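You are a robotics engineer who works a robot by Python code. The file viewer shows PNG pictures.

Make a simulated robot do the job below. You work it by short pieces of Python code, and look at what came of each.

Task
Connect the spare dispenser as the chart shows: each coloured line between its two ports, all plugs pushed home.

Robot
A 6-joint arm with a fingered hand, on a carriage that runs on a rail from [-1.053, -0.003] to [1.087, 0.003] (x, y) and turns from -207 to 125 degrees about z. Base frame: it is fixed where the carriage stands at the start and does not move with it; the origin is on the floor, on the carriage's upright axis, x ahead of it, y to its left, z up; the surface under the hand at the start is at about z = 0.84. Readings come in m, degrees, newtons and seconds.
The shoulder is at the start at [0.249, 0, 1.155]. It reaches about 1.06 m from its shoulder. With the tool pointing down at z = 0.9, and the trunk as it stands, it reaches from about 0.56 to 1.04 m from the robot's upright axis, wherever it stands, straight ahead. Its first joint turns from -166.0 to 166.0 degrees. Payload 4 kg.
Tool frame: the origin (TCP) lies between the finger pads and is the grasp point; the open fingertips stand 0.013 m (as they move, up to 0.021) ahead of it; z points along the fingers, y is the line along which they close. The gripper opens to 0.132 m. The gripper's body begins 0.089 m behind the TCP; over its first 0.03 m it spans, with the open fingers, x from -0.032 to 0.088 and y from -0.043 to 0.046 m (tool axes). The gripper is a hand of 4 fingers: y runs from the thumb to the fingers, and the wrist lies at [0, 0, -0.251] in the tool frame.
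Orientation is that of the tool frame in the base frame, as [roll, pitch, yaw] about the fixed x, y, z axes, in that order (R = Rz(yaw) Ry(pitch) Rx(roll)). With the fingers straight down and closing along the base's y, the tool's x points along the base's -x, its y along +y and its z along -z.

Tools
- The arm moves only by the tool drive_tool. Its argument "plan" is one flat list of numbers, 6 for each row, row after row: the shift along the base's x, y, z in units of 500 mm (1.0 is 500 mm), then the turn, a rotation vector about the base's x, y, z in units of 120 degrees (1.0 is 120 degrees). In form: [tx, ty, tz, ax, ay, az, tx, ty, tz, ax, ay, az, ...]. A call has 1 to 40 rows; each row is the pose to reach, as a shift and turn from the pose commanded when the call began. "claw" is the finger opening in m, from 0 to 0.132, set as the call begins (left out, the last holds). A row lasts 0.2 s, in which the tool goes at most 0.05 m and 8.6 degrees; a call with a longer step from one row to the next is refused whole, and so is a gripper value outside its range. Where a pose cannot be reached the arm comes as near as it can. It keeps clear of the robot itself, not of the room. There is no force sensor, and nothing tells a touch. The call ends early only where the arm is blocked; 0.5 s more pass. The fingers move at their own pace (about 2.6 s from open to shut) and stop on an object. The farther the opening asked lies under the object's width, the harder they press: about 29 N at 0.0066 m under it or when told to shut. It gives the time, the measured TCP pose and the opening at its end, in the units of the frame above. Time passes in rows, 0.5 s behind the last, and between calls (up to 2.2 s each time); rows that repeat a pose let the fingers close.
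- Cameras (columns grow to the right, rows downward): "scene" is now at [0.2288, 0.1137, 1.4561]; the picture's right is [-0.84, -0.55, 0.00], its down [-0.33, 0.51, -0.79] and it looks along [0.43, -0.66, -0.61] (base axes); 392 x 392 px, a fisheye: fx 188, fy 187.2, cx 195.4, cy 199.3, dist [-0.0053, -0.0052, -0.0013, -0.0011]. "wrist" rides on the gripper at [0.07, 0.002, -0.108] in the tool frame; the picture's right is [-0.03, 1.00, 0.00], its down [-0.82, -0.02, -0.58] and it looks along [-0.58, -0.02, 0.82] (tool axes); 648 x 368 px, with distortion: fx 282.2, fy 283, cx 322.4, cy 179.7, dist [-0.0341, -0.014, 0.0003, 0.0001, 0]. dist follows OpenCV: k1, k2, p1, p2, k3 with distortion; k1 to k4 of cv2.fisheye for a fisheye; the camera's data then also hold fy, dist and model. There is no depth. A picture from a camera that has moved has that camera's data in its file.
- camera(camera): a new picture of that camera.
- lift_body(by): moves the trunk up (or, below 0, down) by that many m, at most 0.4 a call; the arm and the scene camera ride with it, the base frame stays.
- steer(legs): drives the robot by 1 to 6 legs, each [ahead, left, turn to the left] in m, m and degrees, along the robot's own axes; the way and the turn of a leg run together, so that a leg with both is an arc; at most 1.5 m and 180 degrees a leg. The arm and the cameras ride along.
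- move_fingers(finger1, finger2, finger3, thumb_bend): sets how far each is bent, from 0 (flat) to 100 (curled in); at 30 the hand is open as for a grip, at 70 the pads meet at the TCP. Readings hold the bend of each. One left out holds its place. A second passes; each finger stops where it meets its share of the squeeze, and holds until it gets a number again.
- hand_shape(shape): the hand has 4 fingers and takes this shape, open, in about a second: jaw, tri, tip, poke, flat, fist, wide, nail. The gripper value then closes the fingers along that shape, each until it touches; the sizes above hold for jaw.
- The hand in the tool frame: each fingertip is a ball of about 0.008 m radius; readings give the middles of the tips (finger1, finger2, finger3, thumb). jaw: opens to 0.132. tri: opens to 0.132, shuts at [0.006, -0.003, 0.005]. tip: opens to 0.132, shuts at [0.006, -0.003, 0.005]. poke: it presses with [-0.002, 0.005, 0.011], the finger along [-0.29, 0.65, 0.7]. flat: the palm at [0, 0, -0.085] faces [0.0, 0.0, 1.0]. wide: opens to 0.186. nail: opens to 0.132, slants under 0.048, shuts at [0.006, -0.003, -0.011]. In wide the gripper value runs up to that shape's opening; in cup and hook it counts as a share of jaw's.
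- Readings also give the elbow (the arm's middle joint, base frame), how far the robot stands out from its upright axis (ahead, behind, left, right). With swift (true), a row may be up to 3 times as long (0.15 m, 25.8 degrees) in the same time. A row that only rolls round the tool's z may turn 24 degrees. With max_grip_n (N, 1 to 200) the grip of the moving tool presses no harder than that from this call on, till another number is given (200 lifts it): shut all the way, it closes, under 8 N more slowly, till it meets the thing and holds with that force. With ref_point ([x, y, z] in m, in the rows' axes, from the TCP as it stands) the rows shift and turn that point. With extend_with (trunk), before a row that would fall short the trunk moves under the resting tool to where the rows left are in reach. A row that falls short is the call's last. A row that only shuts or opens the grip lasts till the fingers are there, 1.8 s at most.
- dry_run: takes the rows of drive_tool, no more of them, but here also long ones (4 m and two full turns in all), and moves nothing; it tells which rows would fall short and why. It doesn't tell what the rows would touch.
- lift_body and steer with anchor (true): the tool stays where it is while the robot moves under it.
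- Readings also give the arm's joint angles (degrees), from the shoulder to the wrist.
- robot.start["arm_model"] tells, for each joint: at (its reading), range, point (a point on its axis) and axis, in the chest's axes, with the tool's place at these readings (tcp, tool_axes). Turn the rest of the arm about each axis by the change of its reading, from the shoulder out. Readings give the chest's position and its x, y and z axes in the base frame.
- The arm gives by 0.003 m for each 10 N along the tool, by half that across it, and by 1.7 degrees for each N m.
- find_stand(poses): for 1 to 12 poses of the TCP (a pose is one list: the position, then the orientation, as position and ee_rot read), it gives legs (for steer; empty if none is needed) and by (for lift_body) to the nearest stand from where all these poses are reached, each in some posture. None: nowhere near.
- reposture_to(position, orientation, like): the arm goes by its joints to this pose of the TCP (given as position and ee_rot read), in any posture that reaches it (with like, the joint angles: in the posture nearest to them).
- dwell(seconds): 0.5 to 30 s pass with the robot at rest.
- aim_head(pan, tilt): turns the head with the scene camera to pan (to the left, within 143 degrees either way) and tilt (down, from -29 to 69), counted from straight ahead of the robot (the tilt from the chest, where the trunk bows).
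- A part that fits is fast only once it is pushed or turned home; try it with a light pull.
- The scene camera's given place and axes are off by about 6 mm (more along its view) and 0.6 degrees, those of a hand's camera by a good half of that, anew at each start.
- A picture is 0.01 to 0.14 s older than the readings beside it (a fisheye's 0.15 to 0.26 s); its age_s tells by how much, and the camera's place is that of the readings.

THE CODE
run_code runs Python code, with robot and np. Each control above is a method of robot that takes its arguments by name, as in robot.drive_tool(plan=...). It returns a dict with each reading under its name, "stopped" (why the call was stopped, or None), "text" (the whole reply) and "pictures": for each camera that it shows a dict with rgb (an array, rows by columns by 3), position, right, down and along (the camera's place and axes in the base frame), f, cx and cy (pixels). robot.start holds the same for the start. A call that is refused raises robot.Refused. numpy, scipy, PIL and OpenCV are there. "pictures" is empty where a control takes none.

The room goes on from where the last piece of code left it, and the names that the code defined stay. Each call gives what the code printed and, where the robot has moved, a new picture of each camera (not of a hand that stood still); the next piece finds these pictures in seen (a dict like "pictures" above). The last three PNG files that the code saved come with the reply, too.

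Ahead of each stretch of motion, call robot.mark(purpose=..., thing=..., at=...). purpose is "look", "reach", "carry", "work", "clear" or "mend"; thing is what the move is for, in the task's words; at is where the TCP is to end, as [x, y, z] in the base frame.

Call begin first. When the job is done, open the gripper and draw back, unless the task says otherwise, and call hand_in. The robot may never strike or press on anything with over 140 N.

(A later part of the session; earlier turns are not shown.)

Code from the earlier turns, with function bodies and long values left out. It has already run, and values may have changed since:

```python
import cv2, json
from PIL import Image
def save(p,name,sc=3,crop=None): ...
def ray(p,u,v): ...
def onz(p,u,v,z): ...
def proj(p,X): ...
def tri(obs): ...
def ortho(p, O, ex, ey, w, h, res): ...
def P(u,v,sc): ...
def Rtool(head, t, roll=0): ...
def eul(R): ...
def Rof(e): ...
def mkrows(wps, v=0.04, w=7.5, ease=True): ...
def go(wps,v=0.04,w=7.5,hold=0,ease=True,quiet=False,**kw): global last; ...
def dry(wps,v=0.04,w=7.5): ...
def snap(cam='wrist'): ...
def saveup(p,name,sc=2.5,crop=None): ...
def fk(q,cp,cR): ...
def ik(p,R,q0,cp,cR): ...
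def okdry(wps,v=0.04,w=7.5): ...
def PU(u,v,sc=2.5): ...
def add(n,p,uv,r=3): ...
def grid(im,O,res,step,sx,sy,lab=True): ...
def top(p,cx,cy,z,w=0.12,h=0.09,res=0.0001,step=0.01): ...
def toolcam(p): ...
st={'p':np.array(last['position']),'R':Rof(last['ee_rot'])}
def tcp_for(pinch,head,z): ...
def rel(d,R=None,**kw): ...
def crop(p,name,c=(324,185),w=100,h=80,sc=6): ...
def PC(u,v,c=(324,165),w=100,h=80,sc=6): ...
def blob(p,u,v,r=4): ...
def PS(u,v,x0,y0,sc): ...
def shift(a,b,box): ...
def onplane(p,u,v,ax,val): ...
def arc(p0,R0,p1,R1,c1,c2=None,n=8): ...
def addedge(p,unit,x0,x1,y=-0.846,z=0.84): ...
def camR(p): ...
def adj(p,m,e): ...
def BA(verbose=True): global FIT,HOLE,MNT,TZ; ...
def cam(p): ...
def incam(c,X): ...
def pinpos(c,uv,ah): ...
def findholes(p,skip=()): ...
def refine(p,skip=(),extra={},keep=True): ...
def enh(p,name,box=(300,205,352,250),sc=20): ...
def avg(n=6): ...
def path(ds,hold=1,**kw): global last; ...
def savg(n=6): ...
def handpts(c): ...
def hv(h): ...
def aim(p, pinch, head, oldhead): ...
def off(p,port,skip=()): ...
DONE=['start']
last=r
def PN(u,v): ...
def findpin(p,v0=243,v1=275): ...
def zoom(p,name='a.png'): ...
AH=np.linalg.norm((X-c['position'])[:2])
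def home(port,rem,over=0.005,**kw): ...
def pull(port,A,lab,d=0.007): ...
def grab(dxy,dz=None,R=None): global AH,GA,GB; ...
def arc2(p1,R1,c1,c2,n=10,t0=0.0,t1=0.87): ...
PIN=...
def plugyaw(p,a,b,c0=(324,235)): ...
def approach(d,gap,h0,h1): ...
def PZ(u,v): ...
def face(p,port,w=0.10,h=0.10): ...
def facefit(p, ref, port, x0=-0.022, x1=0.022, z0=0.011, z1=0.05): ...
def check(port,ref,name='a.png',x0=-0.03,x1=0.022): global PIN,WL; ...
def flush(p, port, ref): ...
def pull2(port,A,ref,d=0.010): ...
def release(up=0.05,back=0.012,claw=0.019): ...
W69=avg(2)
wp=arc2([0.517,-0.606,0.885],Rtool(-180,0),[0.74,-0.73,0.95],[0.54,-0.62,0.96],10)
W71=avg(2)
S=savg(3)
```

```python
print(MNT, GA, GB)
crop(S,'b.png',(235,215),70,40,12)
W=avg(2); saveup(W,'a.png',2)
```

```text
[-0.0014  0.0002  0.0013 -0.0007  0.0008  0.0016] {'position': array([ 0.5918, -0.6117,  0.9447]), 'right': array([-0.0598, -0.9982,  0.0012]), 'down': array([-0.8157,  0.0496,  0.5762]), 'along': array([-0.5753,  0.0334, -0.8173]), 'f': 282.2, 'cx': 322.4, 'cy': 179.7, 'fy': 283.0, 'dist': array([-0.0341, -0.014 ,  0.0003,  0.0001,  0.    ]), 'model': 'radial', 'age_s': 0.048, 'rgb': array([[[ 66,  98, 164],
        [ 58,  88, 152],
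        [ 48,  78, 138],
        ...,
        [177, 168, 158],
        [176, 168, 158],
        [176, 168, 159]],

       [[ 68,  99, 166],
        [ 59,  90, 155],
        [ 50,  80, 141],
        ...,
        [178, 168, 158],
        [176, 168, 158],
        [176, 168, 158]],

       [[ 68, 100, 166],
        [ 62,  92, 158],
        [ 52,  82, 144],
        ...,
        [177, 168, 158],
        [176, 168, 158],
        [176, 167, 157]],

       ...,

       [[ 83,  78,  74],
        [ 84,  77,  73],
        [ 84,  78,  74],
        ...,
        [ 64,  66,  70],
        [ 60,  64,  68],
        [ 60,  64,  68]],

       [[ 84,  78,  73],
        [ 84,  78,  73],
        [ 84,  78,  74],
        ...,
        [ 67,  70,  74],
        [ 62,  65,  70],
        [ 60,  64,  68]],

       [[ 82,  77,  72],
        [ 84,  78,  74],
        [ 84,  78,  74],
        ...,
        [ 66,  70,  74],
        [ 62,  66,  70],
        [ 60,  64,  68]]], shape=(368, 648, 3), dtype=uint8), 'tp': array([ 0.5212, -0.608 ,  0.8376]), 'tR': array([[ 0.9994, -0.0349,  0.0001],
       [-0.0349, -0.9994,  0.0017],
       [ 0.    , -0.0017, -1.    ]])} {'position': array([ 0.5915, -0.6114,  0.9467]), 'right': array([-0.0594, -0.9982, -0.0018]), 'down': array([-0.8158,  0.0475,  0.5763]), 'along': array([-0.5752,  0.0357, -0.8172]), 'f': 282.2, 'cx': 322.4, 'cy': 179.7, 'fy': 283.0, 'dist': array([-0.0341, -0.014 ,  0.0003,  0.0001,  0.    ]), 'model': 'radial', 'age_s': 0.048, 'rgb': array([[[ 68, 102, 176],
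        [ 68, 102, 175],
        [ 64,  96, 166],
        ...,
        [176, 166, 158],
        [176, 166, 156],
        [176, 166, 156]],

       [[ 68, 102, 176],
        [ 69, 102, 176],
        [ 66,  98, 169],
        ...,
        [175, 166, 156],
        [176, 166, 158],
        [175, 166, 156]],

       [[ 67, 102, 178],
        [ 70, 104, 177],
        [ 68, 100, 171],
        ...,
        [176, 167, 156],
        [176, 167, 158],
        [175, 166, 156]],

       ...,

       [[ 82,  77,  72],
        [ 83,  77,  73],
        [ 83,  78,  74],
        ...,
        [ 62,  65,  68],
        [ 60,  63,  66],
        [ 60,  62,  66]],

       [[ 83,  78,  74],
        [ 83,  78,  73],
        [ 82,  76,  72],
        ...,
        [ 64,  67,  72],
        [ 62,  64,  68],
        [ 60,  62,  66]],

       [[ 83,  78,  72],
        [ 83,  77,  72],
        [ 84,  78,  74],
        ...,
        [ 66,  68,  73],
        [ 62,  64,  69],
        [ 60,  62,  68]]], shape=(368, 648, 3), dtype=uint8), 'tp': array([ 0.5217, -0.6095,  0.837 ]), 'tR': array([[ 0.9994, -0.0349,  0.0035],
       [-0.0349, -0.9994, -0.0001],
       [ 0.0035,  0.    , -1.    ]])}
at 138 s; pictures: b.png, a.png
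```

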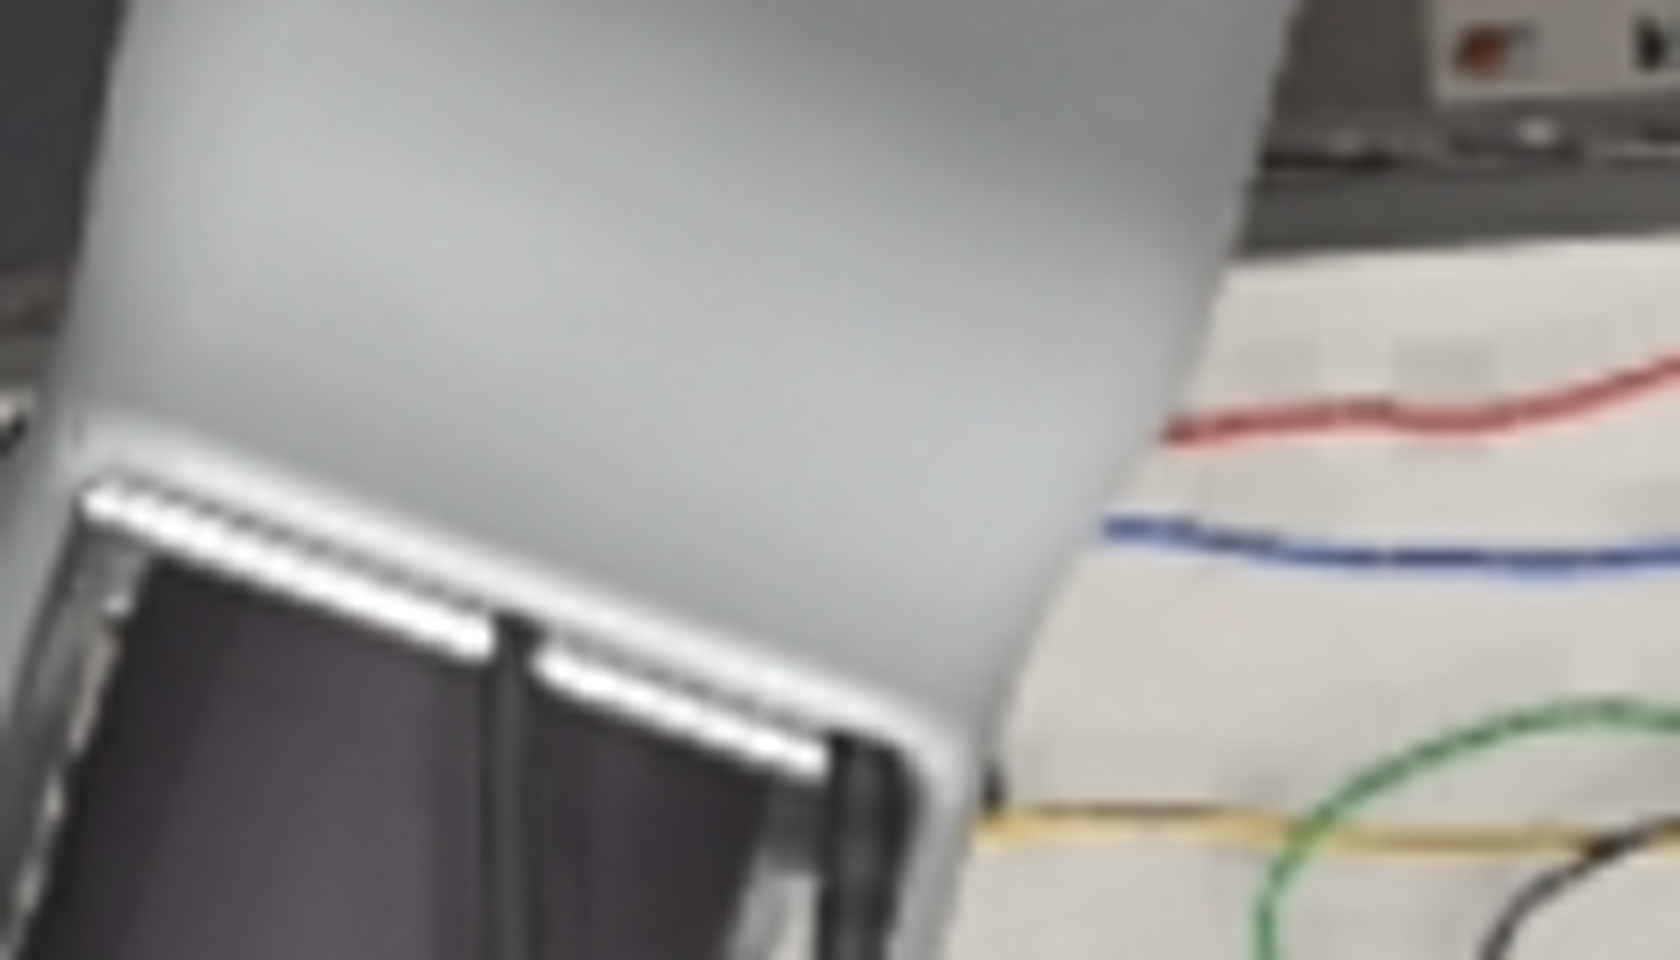

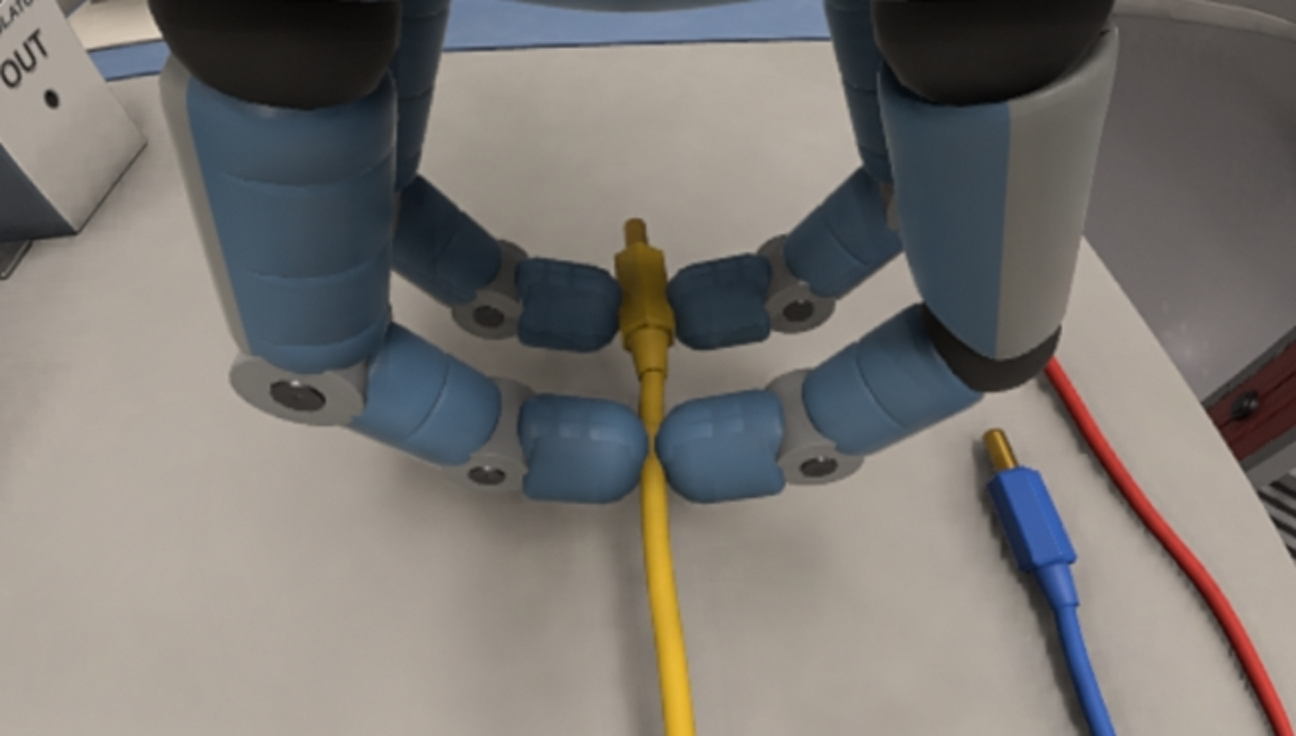

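```python
robot.mark(purpose="carry",thing="yellow line out from under the black and green loops",at=[0.15,-0.585,0.92])
wp=[(np.array([0.37,-0.585,0.92]),st['R'])]
if okdry(wp):
    go(wp,v=0.028,max_grip_n=13)
    r=robot.steer(legs=[[-0.170,-0.140,0]]);print(r['text'][:900]);last=r
def sview(p,name,c=(196,196),w=196,h=196,sc=3):
    from PIL import Image
    im=p['rgb'][c[1]-h:c[1]+h,c[0]-w:c[0]+w];Image.fromarray(cv2.resize(im,None,fx=sc,fy=sc,interpolation=cv2.INTER_CUBIC)).save(name)
S=savg(3);sview(S,'s.png');W=avg(2);saveup(W,'a.png',2)
```

```text
rows 6 stopped None pos [0.3687, -0.5856, 0.9179] err mm [-1.3 -0.6 -2.1] rot err [ 0.1 -0.1 -0.1] width 0.0035 bend [75.0, 74.0, 73.0, 60.0] J [99.2, 24.9, 0.0, 85.8, 0.0, 69.3, -46.4]
clock: 141.3
position: [0.1506, -0.5871, 0.9182]
ee_rot: [-179.9, 0.0, -1.7]
width: 0.0035
shape: nail
bend: [75.0, 74.0, 73.0, 60.0]
fingertips: [[0.0182, 0.0072, -0.0111], [-0.0169, 0.0114, -0.0131], [-0.0177, -0.0118, -0.0109], [0.019, -0.0093, -0.0107]]
joint angles: [99.2, 24.9, 0.0, 85.7, 0.0, 69.4, -46.4]
elbow: [0.4221, -0.3435, 1.2657]
trunk travel left (down, up): [-0.212, 0.416]
robot x, y, heading: [0.3329, 0.0039, -38.8]
stands out: [0.845, 1.338, 0.721, 1.121]
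chest position: [0.5841, -0.2004, 0.8987]
chest axes: [[0.7782, -0.628, 0.0], [0.628, 0.7782, 0.0], [0.0, 0.0, 1.0]]
head pan, tilt: [-56.7, 37.5]
at 141 s; pictures: scene, wrist, s.png, a.png
```

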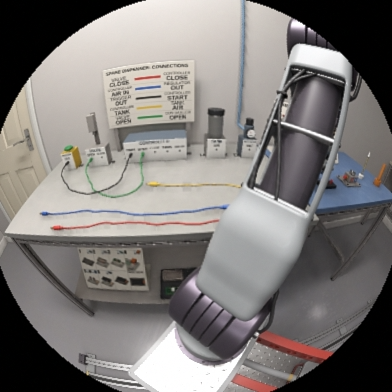

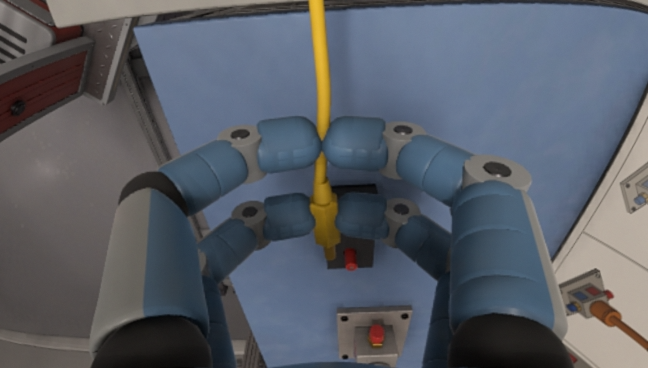

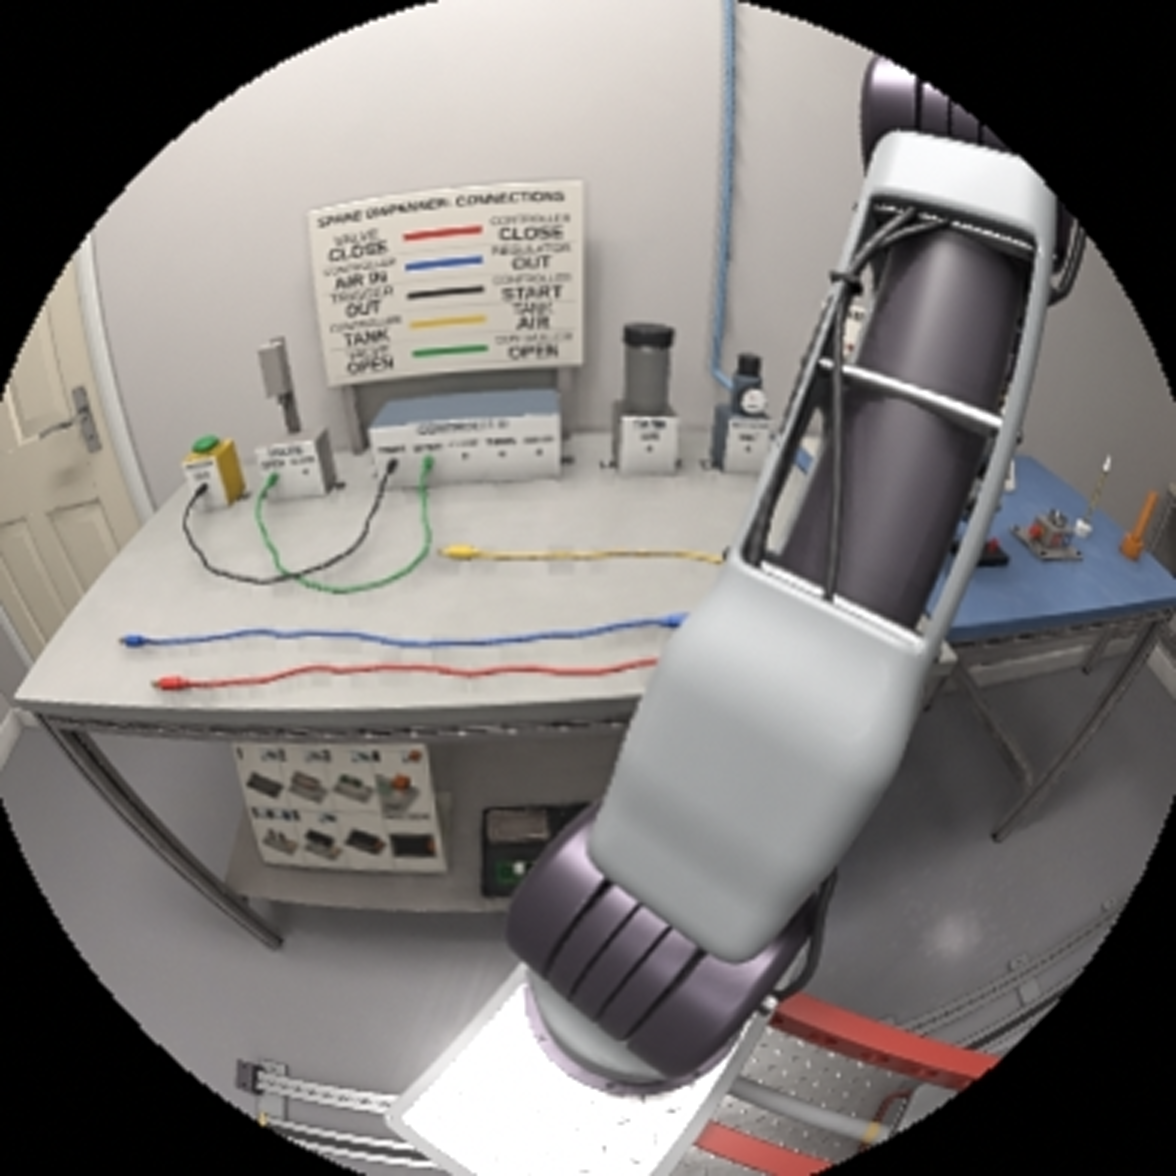

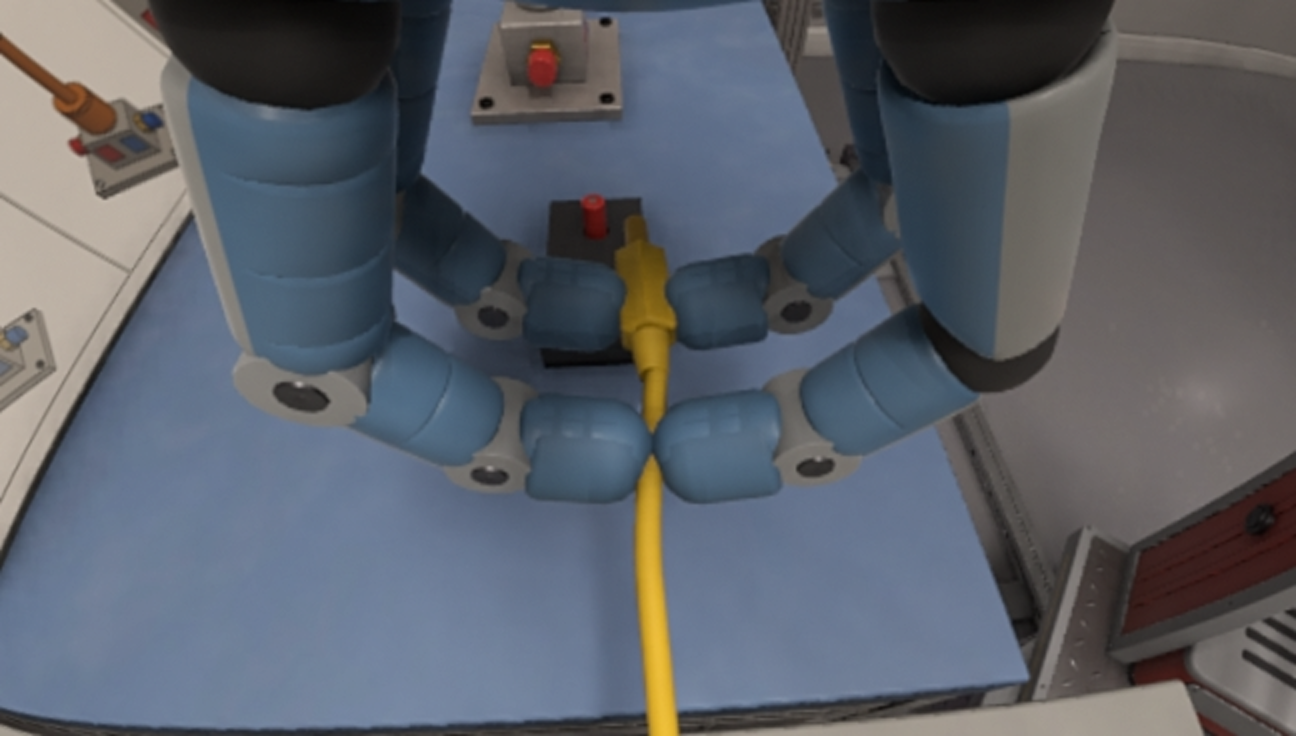

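```python
print(onplane(S,152.5,184,2,TZ+0.006),onplane(S,146,184,2,TZ+0.006))
st={'p':np.array([0.1519,-0.5865,0.9203]),'R':Rtool(178.3,0)}
tgt=[HOLE['tank'][0]+0.001,-0.762,0.8755]
robot.mark(purpose="carry",thing="yellow plug to TANK AIR",at=[float(a) for a in tgt])
wp=arc2(tgt,Rtool(-92,0),[0.24,-0.62,0.93],[0.47,-0.63,0.90],n=12,t0=0.0,t1=0.7)
if okdry(wp):
    go(wp,v=0.028,hold=1,max_grip_n=14)
    Wref=avg(3);saveup(Wref,'b.png',2);zoom(Wref,'a.png')
    h=findholes(Wref,skip=DONE);c=cam(Wref)
    for n,(uv,m) in h.items(): print(n,uv,m,proj(c,HOLE[n])[0],np.round((onplane(c,*uv,1,HOLE[n][1])-HOLE[n])*1000,1))
    S=savg(3);sview(S,'s.png')
```

```text
[ 0.7361 -0.6588  0.8465] [ 0.76   -0.6617  0.8465]
rows 19 stopped None pos [0.4729, -0.7621, 0.8734] err mm [-0.7 -0.1 -2.1] rot err [0.3 0.1 0. ] width 0.0024 bend [76.0, 74.0, 73.0, 86.0] J [62.2, 26.0, 0.0, 91.2, -0.1, 63.1, -99.0]
cair [594.0101 277.7563] 0.986 [592.6157 276.6794] [0.3 0.  0.8]
tank [337.1746 293.7825] 0.983 [334.4633 293.1345] [1.6 0.  0.5]
at 145 s; pictures: scene, wrist, b.png, a.png, s.png
```

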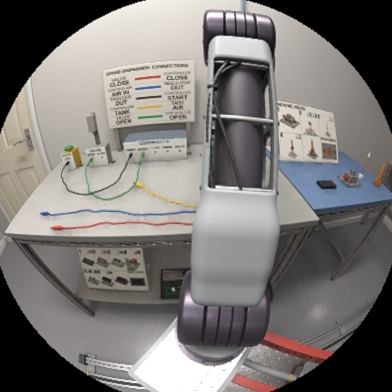

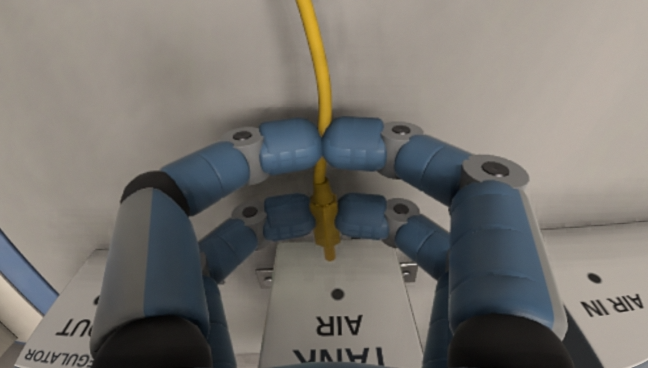

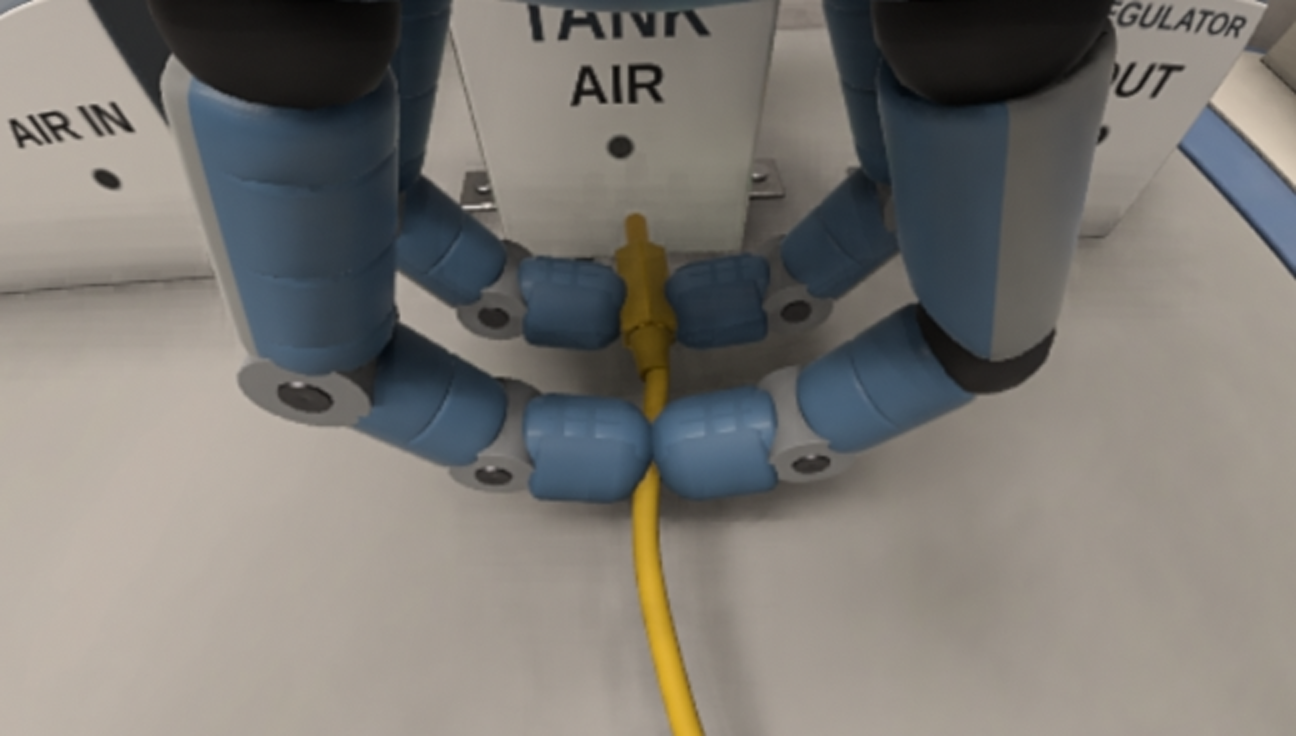

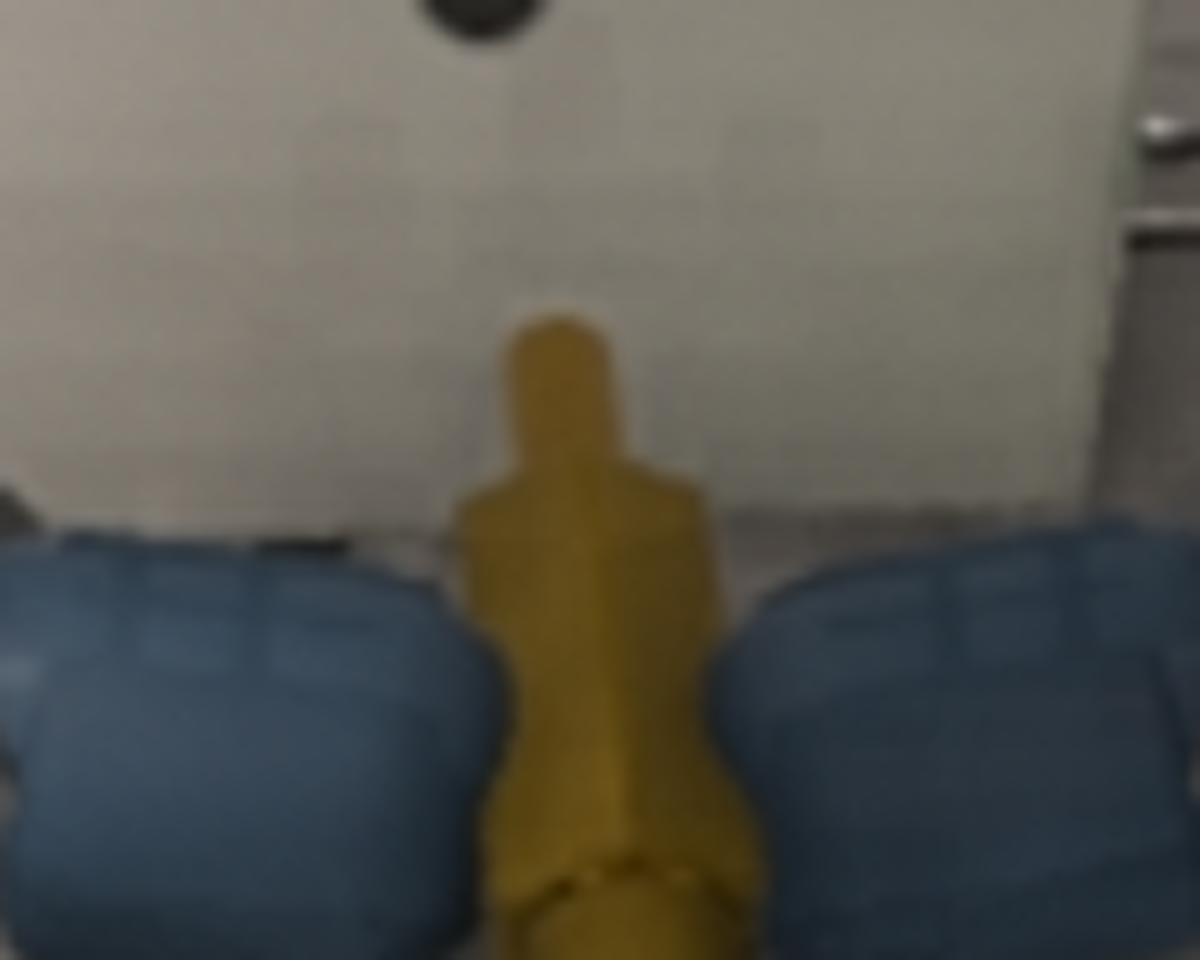

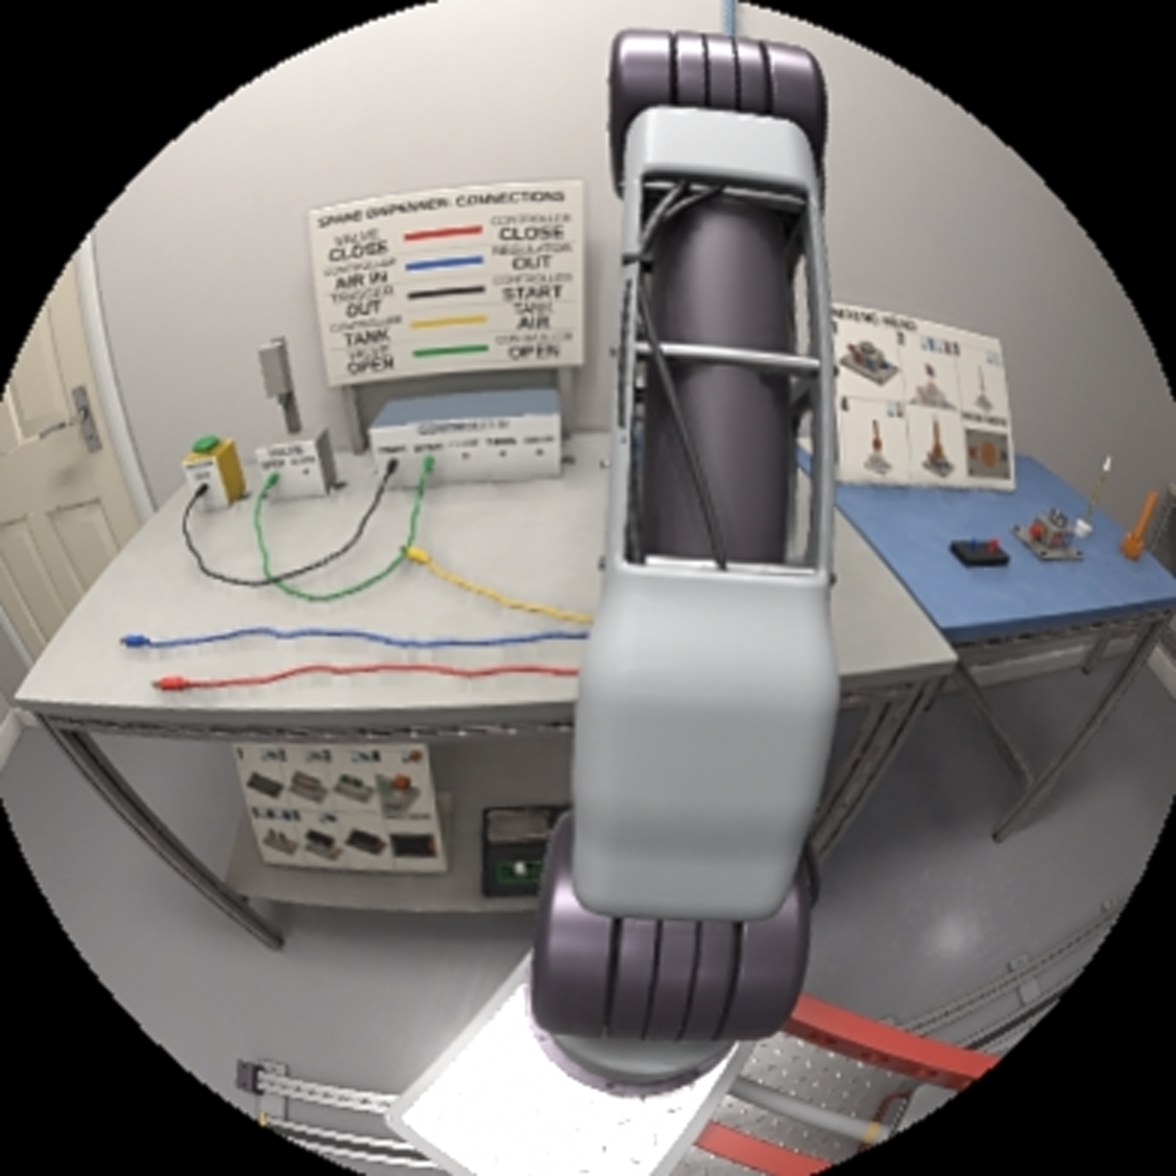

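```python
c=cam(Wref)
for uv in [(750,520),(900,515),(1060,506)]: print('foot',onplane(c,*PZ(*uv),2,TZ))
for uv in [(20,293),(150,279)]: print('ctrl foot',onplane(c,*PU(*uv,2),2,TZ))
print('hole on z',onplane(c,337.17,293.78,2,0.8835), 'cair',onplane(c,594.01,277.76,2,0.8835))
HOLE['tank']=HOLE['tank']+[0.0013,0,0]
refine(Wref,skip=DONE,keep=False);PIN,w=findpin(Wref);print(PIN,w);d=off(Wref,'tank')
c=cam(Wref)
for uv in [(750,520),(900,515),(1060,506)]: print('foot',onplane(c,*PZ(*uv),2,TZ))
print('plug yaw',np.degrees(np.arctan2(*(onplane(c,*PZ(590,465),2,0.8835+0.006)-onplane(c,*PZ(632,860),2,0.8835+0.006))[1::-1])))
print(handpts(c), pinpos(c,PIN,AH))
```

```text
foot [ 0.4569 -0.8448  0.8405]
foot [ 0.4461 -0.8446  0.8405]
foot [ 0.4344 -0.8448  0.8405]
ctrl foot [ 0.7018 -0.8446  0.8405]
ctrl foot [ 0.6473 -0.8463  0.8405]
hole on z [ 0.4742 -0.8452  0.8835] cair [ 0.6309 -0.8451  0.8835]
holes {'cair': 0.986, 'tank': 0.982} res px [-0.  -0.1  0.   0.1] corr [-0.2 -0.1 -0.6] [0.01 0.06 0.02]
(np.float64(329.4772476972367), np.float64(255.05)) 9.75390625
to go (x,y,z) mm [  2.9 -34.5   0.4] hole px [337.1893 293.8681] pin px (np.float64(329.4772476972367), np.float64(255.05))
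foot [ 0.4566 -0.8442  0.8405]
foot [ 0.4459 -0.8441  0.8405]
foot [ 0.4343 -0.8443  0.8405]
plug yaw -88.92745874852052
(array([ 0.4702, -0.7827,  0.8688]), array([ 0.4723, -0.7469,  0.8689])) [ 0.471  -0.8099  0.8831]
at 145 s; pictures: none, as the robot has not moved
```

```python
approach(d+[0,0,-0.0002],0.005,-92,-93)
d=check('tank',Wref,x0=-0.025,x1=0.025)
```

```text
rows 7 stopped None pos [0.4753, -0.791, 0.8749] err mm [-2.1  0.5 -0.8] rot err [ 0.3 -0.1 -0.1] width 0.0024 bend [76.0, 74.0, 73.0, 86.0] J [61.3, 29.6, 0.0, 85.1, 0.0, 65.5, -97.1]
holes {'cair': 0.983, 'reg': 0.983} res px [-0. -0. -0. -0.] corr [-1.7  0.2 -1.4] [ 0.02  0.04 -0.04]
face fit [ 0.4 -0.4 -0.3] 0.11 pin now [329.4 255.8] plug shift [-0.32  0.32  0.92]
to go (x,y,z) mm [-0.1 -5.2  0.5] hole px [329.9043 262.2139] pin px (np.float64(329.4772476972367), np.float64(255.05))
at 147 s; pictures: scene, wrist, a.png
```

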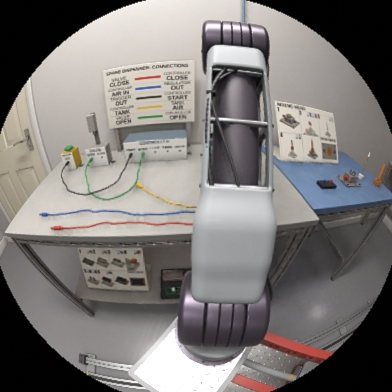

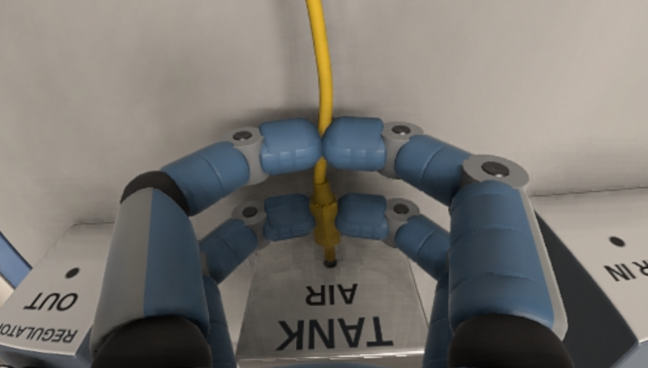

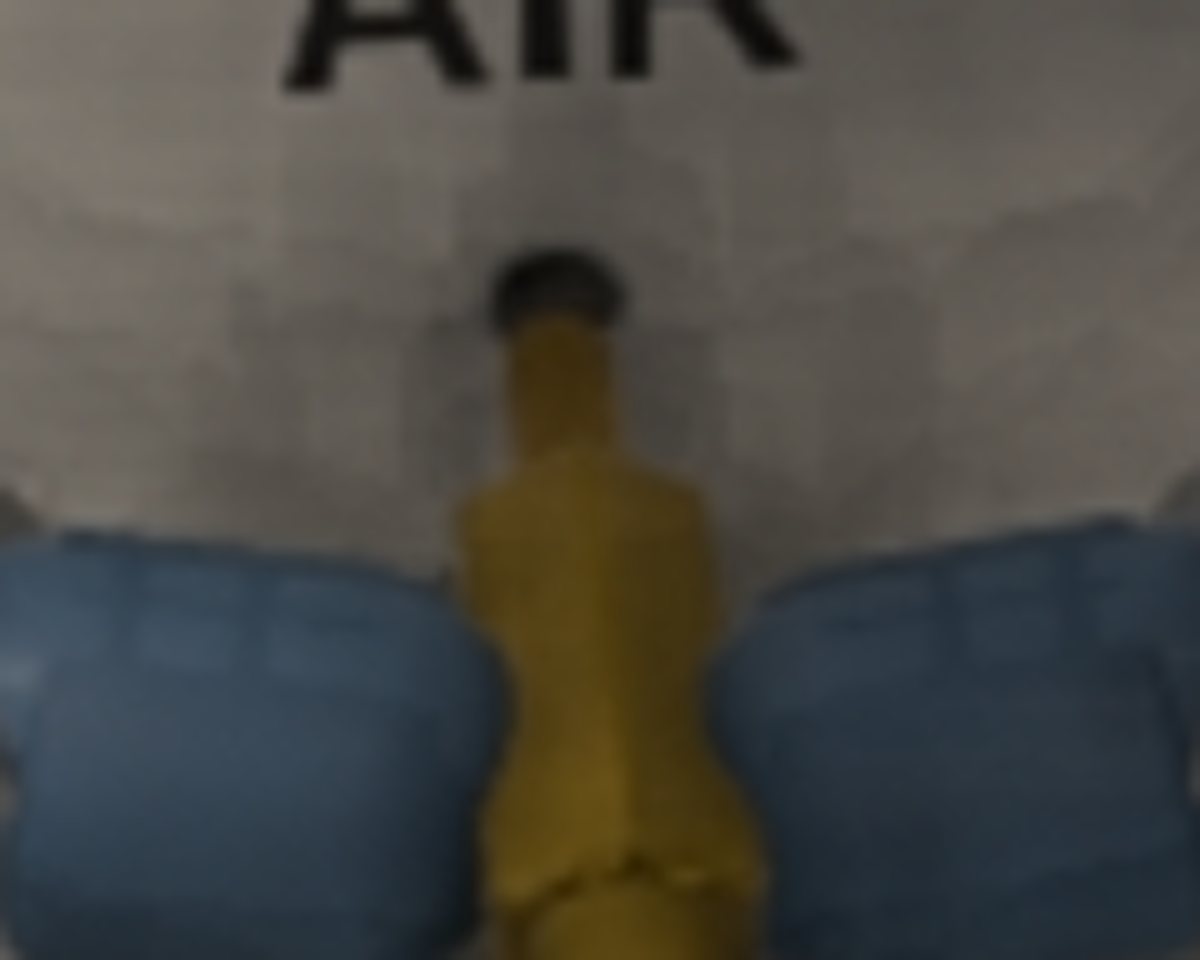

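```python
robot.mark(purpose="work",thing="push the yellow plug home in TANK AIR",at=[float(a) for a in st['p']+[0,-0.024,0]])
path([[0,-0.003,0.0001],[0,-0.005,0.0002],[0,-0.007,0.0002],[0,-0.009,0.0002]],hold=1)
d=check('tank',Wref,x0=-0.025,x1=0.025)
```

```text
stopped None cmd [ 0.4774 -0.8005  0.8759] pos [0.4762, -0.8003, 0.8731] rot [179.9, -0.3, 86.9] width 0.0023 bend [76.0, 74.0, 73.0, 86.0]
holes {'cair': 0.982, 'reg': 0.981} res px [-0. -0. -0. -0.] corr [-1.3  0.9 -0.1] [ 0.01  0.04 -0.04]
face fit [ 0.2 -0.3 -0.4] 0.14 pin now [328.7 250.3] plug shift [-1.81 -2.34  0.64]
to go (x,y,z) mm [0.  3.5 0.3] hole px [329.0657 250.9332] pin px (np.float64(329.4772476972367), np.float64(255.05))
at 148 s; pictures: scene, wrist, a.png
```

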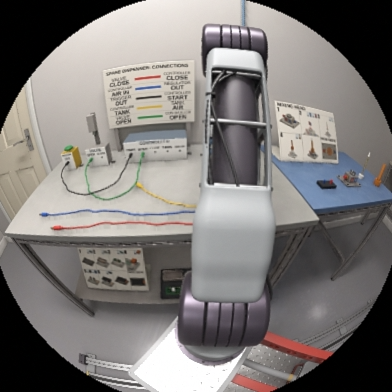

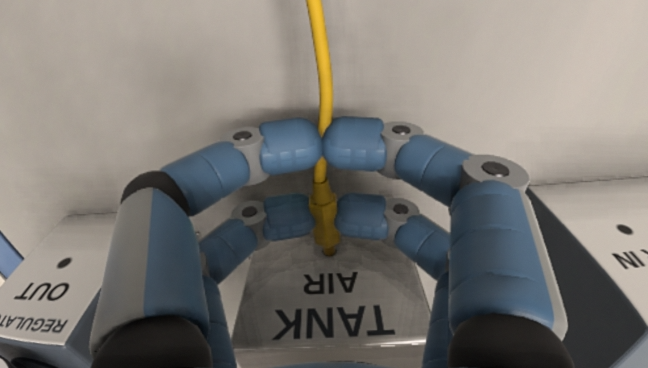

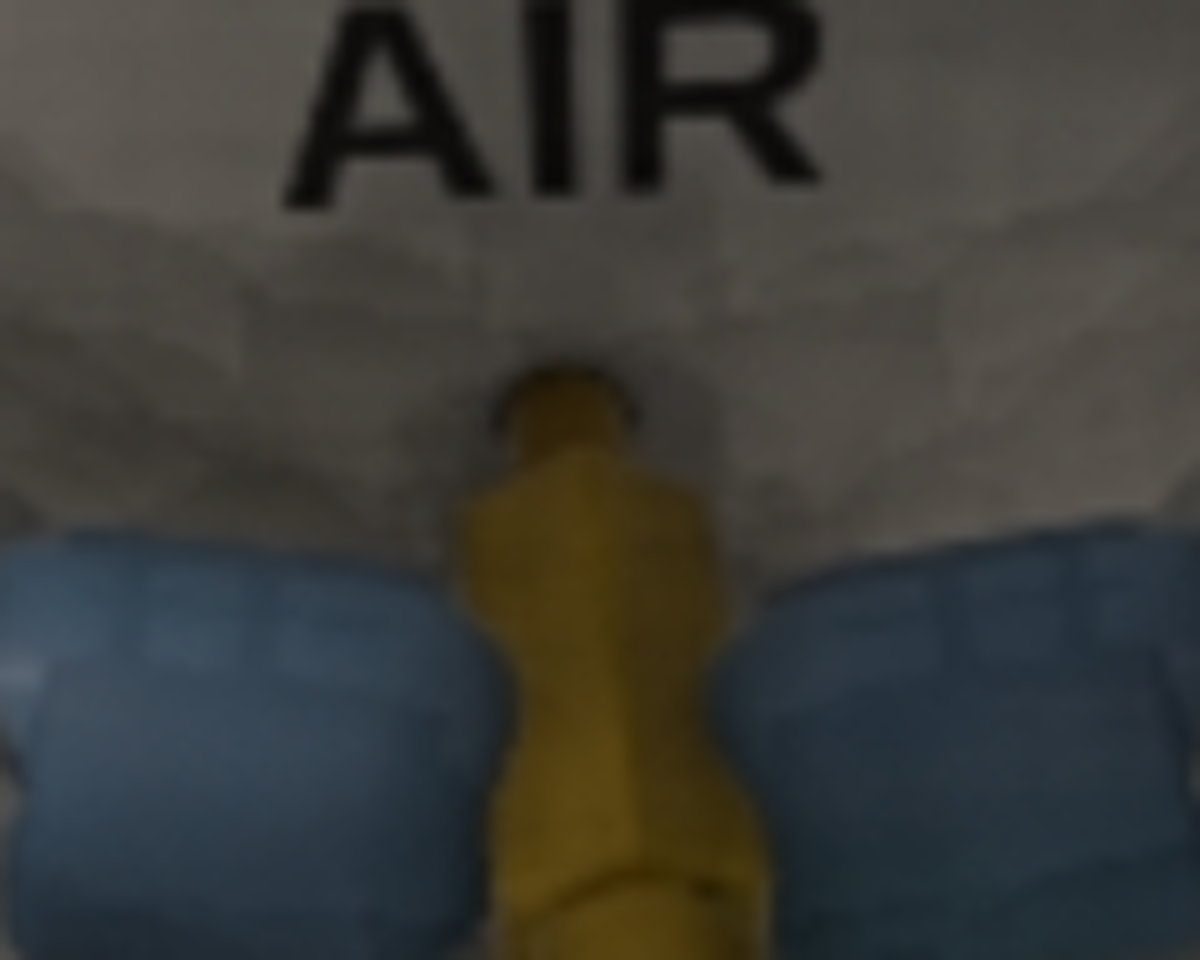

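```python
A=home('tank',0.0115,max_grip_n=20);flush(A,'tank',Wref)
```

```text
stopped None cmd [ 0.4774 -0.817   0.8759] pos [0.4769, -0.8114, 0.8728] rot [180.0, -0.4, 86.9] width 0.0014 bend [76.0, 74.0, 73.0, 86.0]
holes {'reg': 0.98} res px [ 0.  -0.1] corr [ 0.1  0.9 -1.1] [ 0.03 -0.02 -0.02]
to go (x,y,z) mm [-0.8 13.5  0. ] hole px [326.1354 236.9577] pin px (np.float64(329.4772476972367), np.float64(255.05))
cmd-cam y -0.07519508289424559
fit 0.16 ridge end if flush (zoom px) [np.float64(582.4675228431579)] [np.float64(441.6341952074305)]
at 150 s; pictures: scene, wrist, a.png
```

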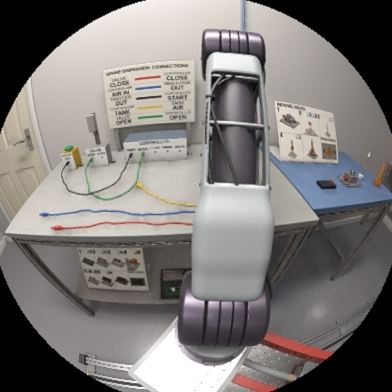

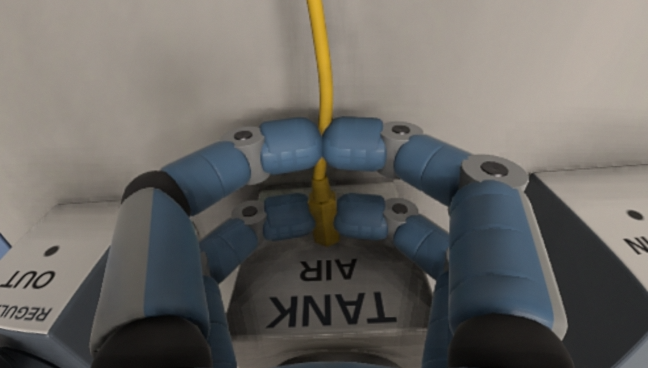

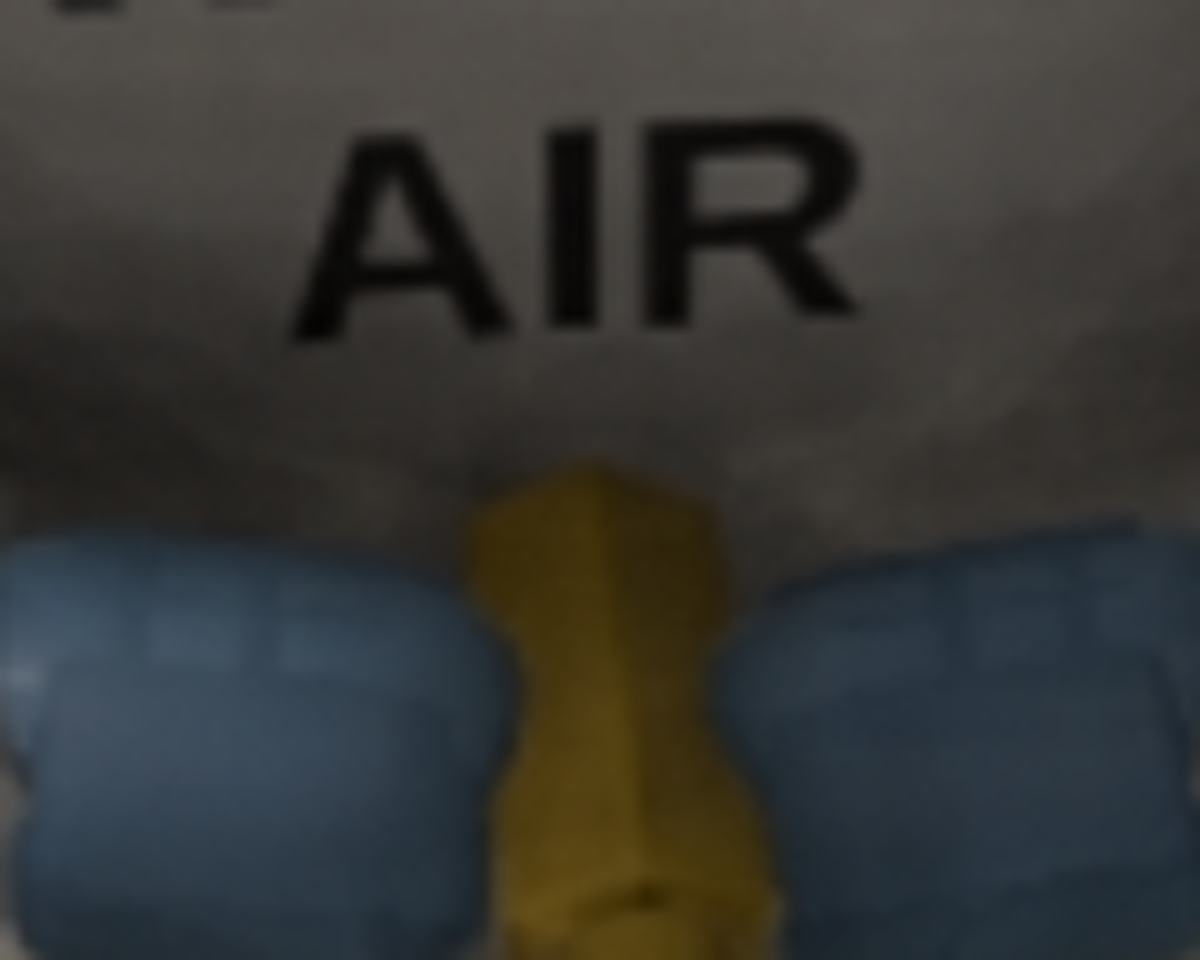

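```python
B=pull2('tank',A,Wref)
```

```text
stopped None cmd [ 0.4774 -0.807   0.8759] pos [0.4776, -0.8096, 0.8746] rot [-180.0, 0.1, 86.9] width 0.0014 bend [75.0, 73.0, 72.0, 61.0]
holes {'cair': 0.976, 'reg': 0.975} res px [-0.  -0.  -0.   0.1] corr [-1.  -0.7 -0. ] [-0.01  0.07  0.01]
fit 0.15 ridge end if flush (zoom px) [np.float64(582.8621438620274)] [np.float64(438.5664087408969)]
to go (x,y,z) mm [-0.4 12.  -0.8] hole px [327.0266 237.846 ] pin px (np.float64(329.4772476972367), np.float64(255.05))
cmd-cam y -0.06675127148416482 plug [-0.09 -0.14  0.93] label [-0.1   0.03  0.99] [[0.0184, 0.0066, -0.0102], [-0.0181, 0.0106, -0.011], [-0.0185, -0.0123, -0.0097], [0.0191, -0.0089, -0.0102]]
at 151 s; pictures: scene, wrist, b.png
```

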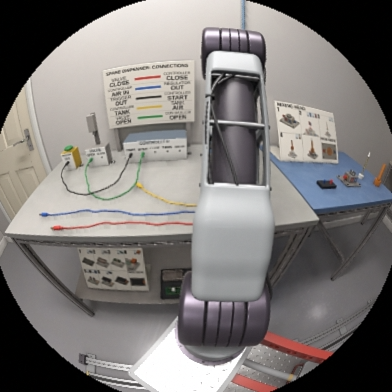

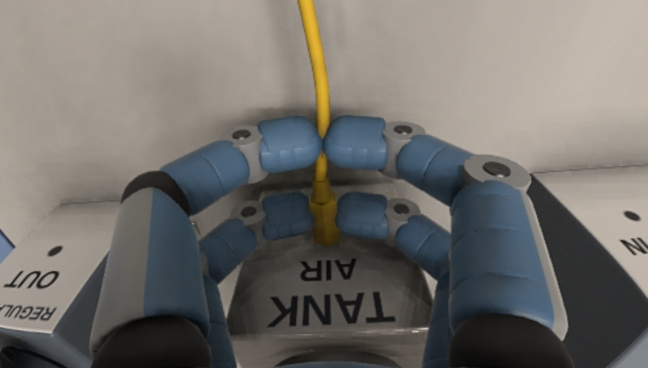

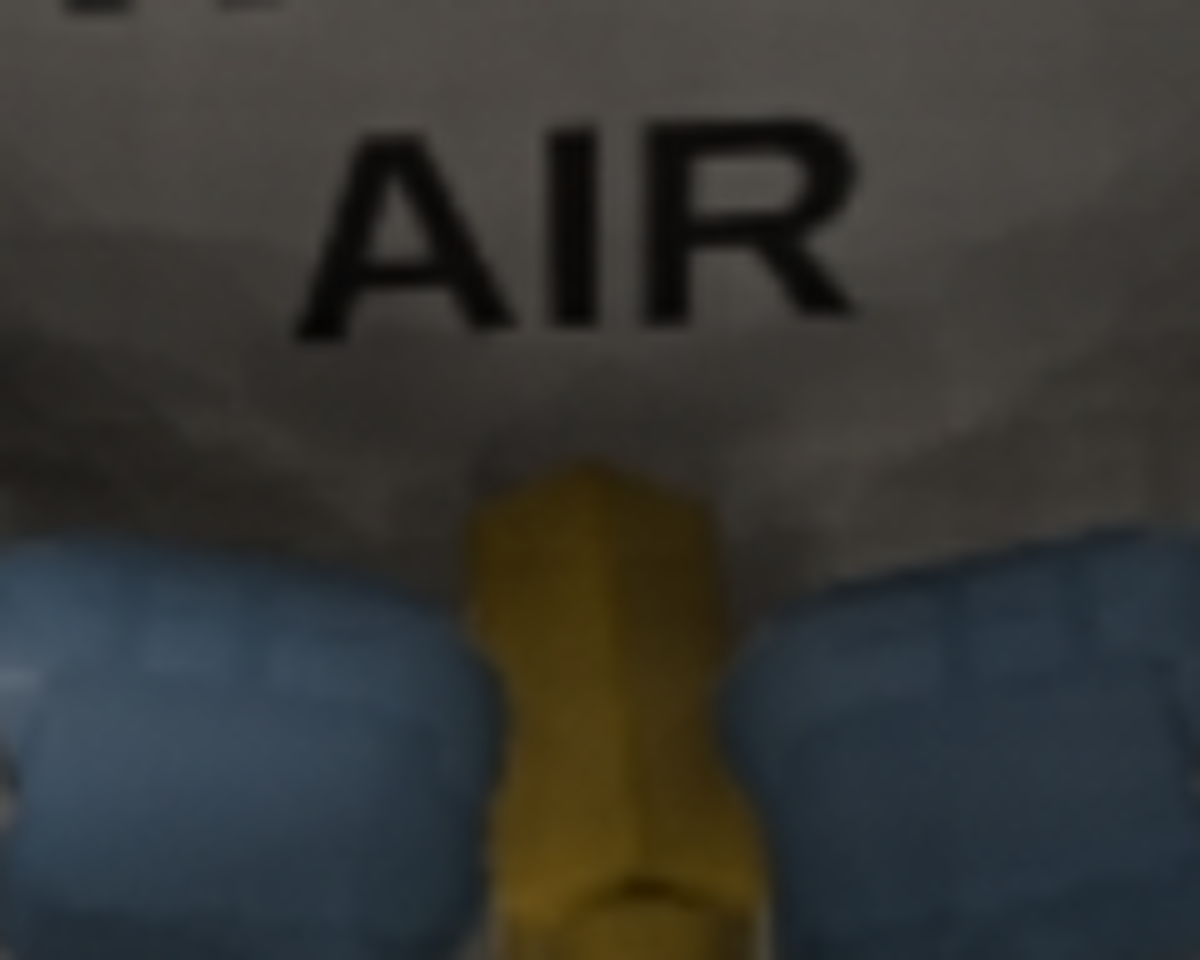

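```python
DONE.append('tank')
S=savg(5);sview(S,'s.png',(150,190),50,35,14)
from PIL import Image
im=top(S,0.76,-0.64,TZ+0.006,0.3,0.22,0.0003,0.02)
(im if hasattr(im,'save') else Image.fromarray(im)).save('a.png')
```

```text
at 151 s; pictures: s.png, a.png
```

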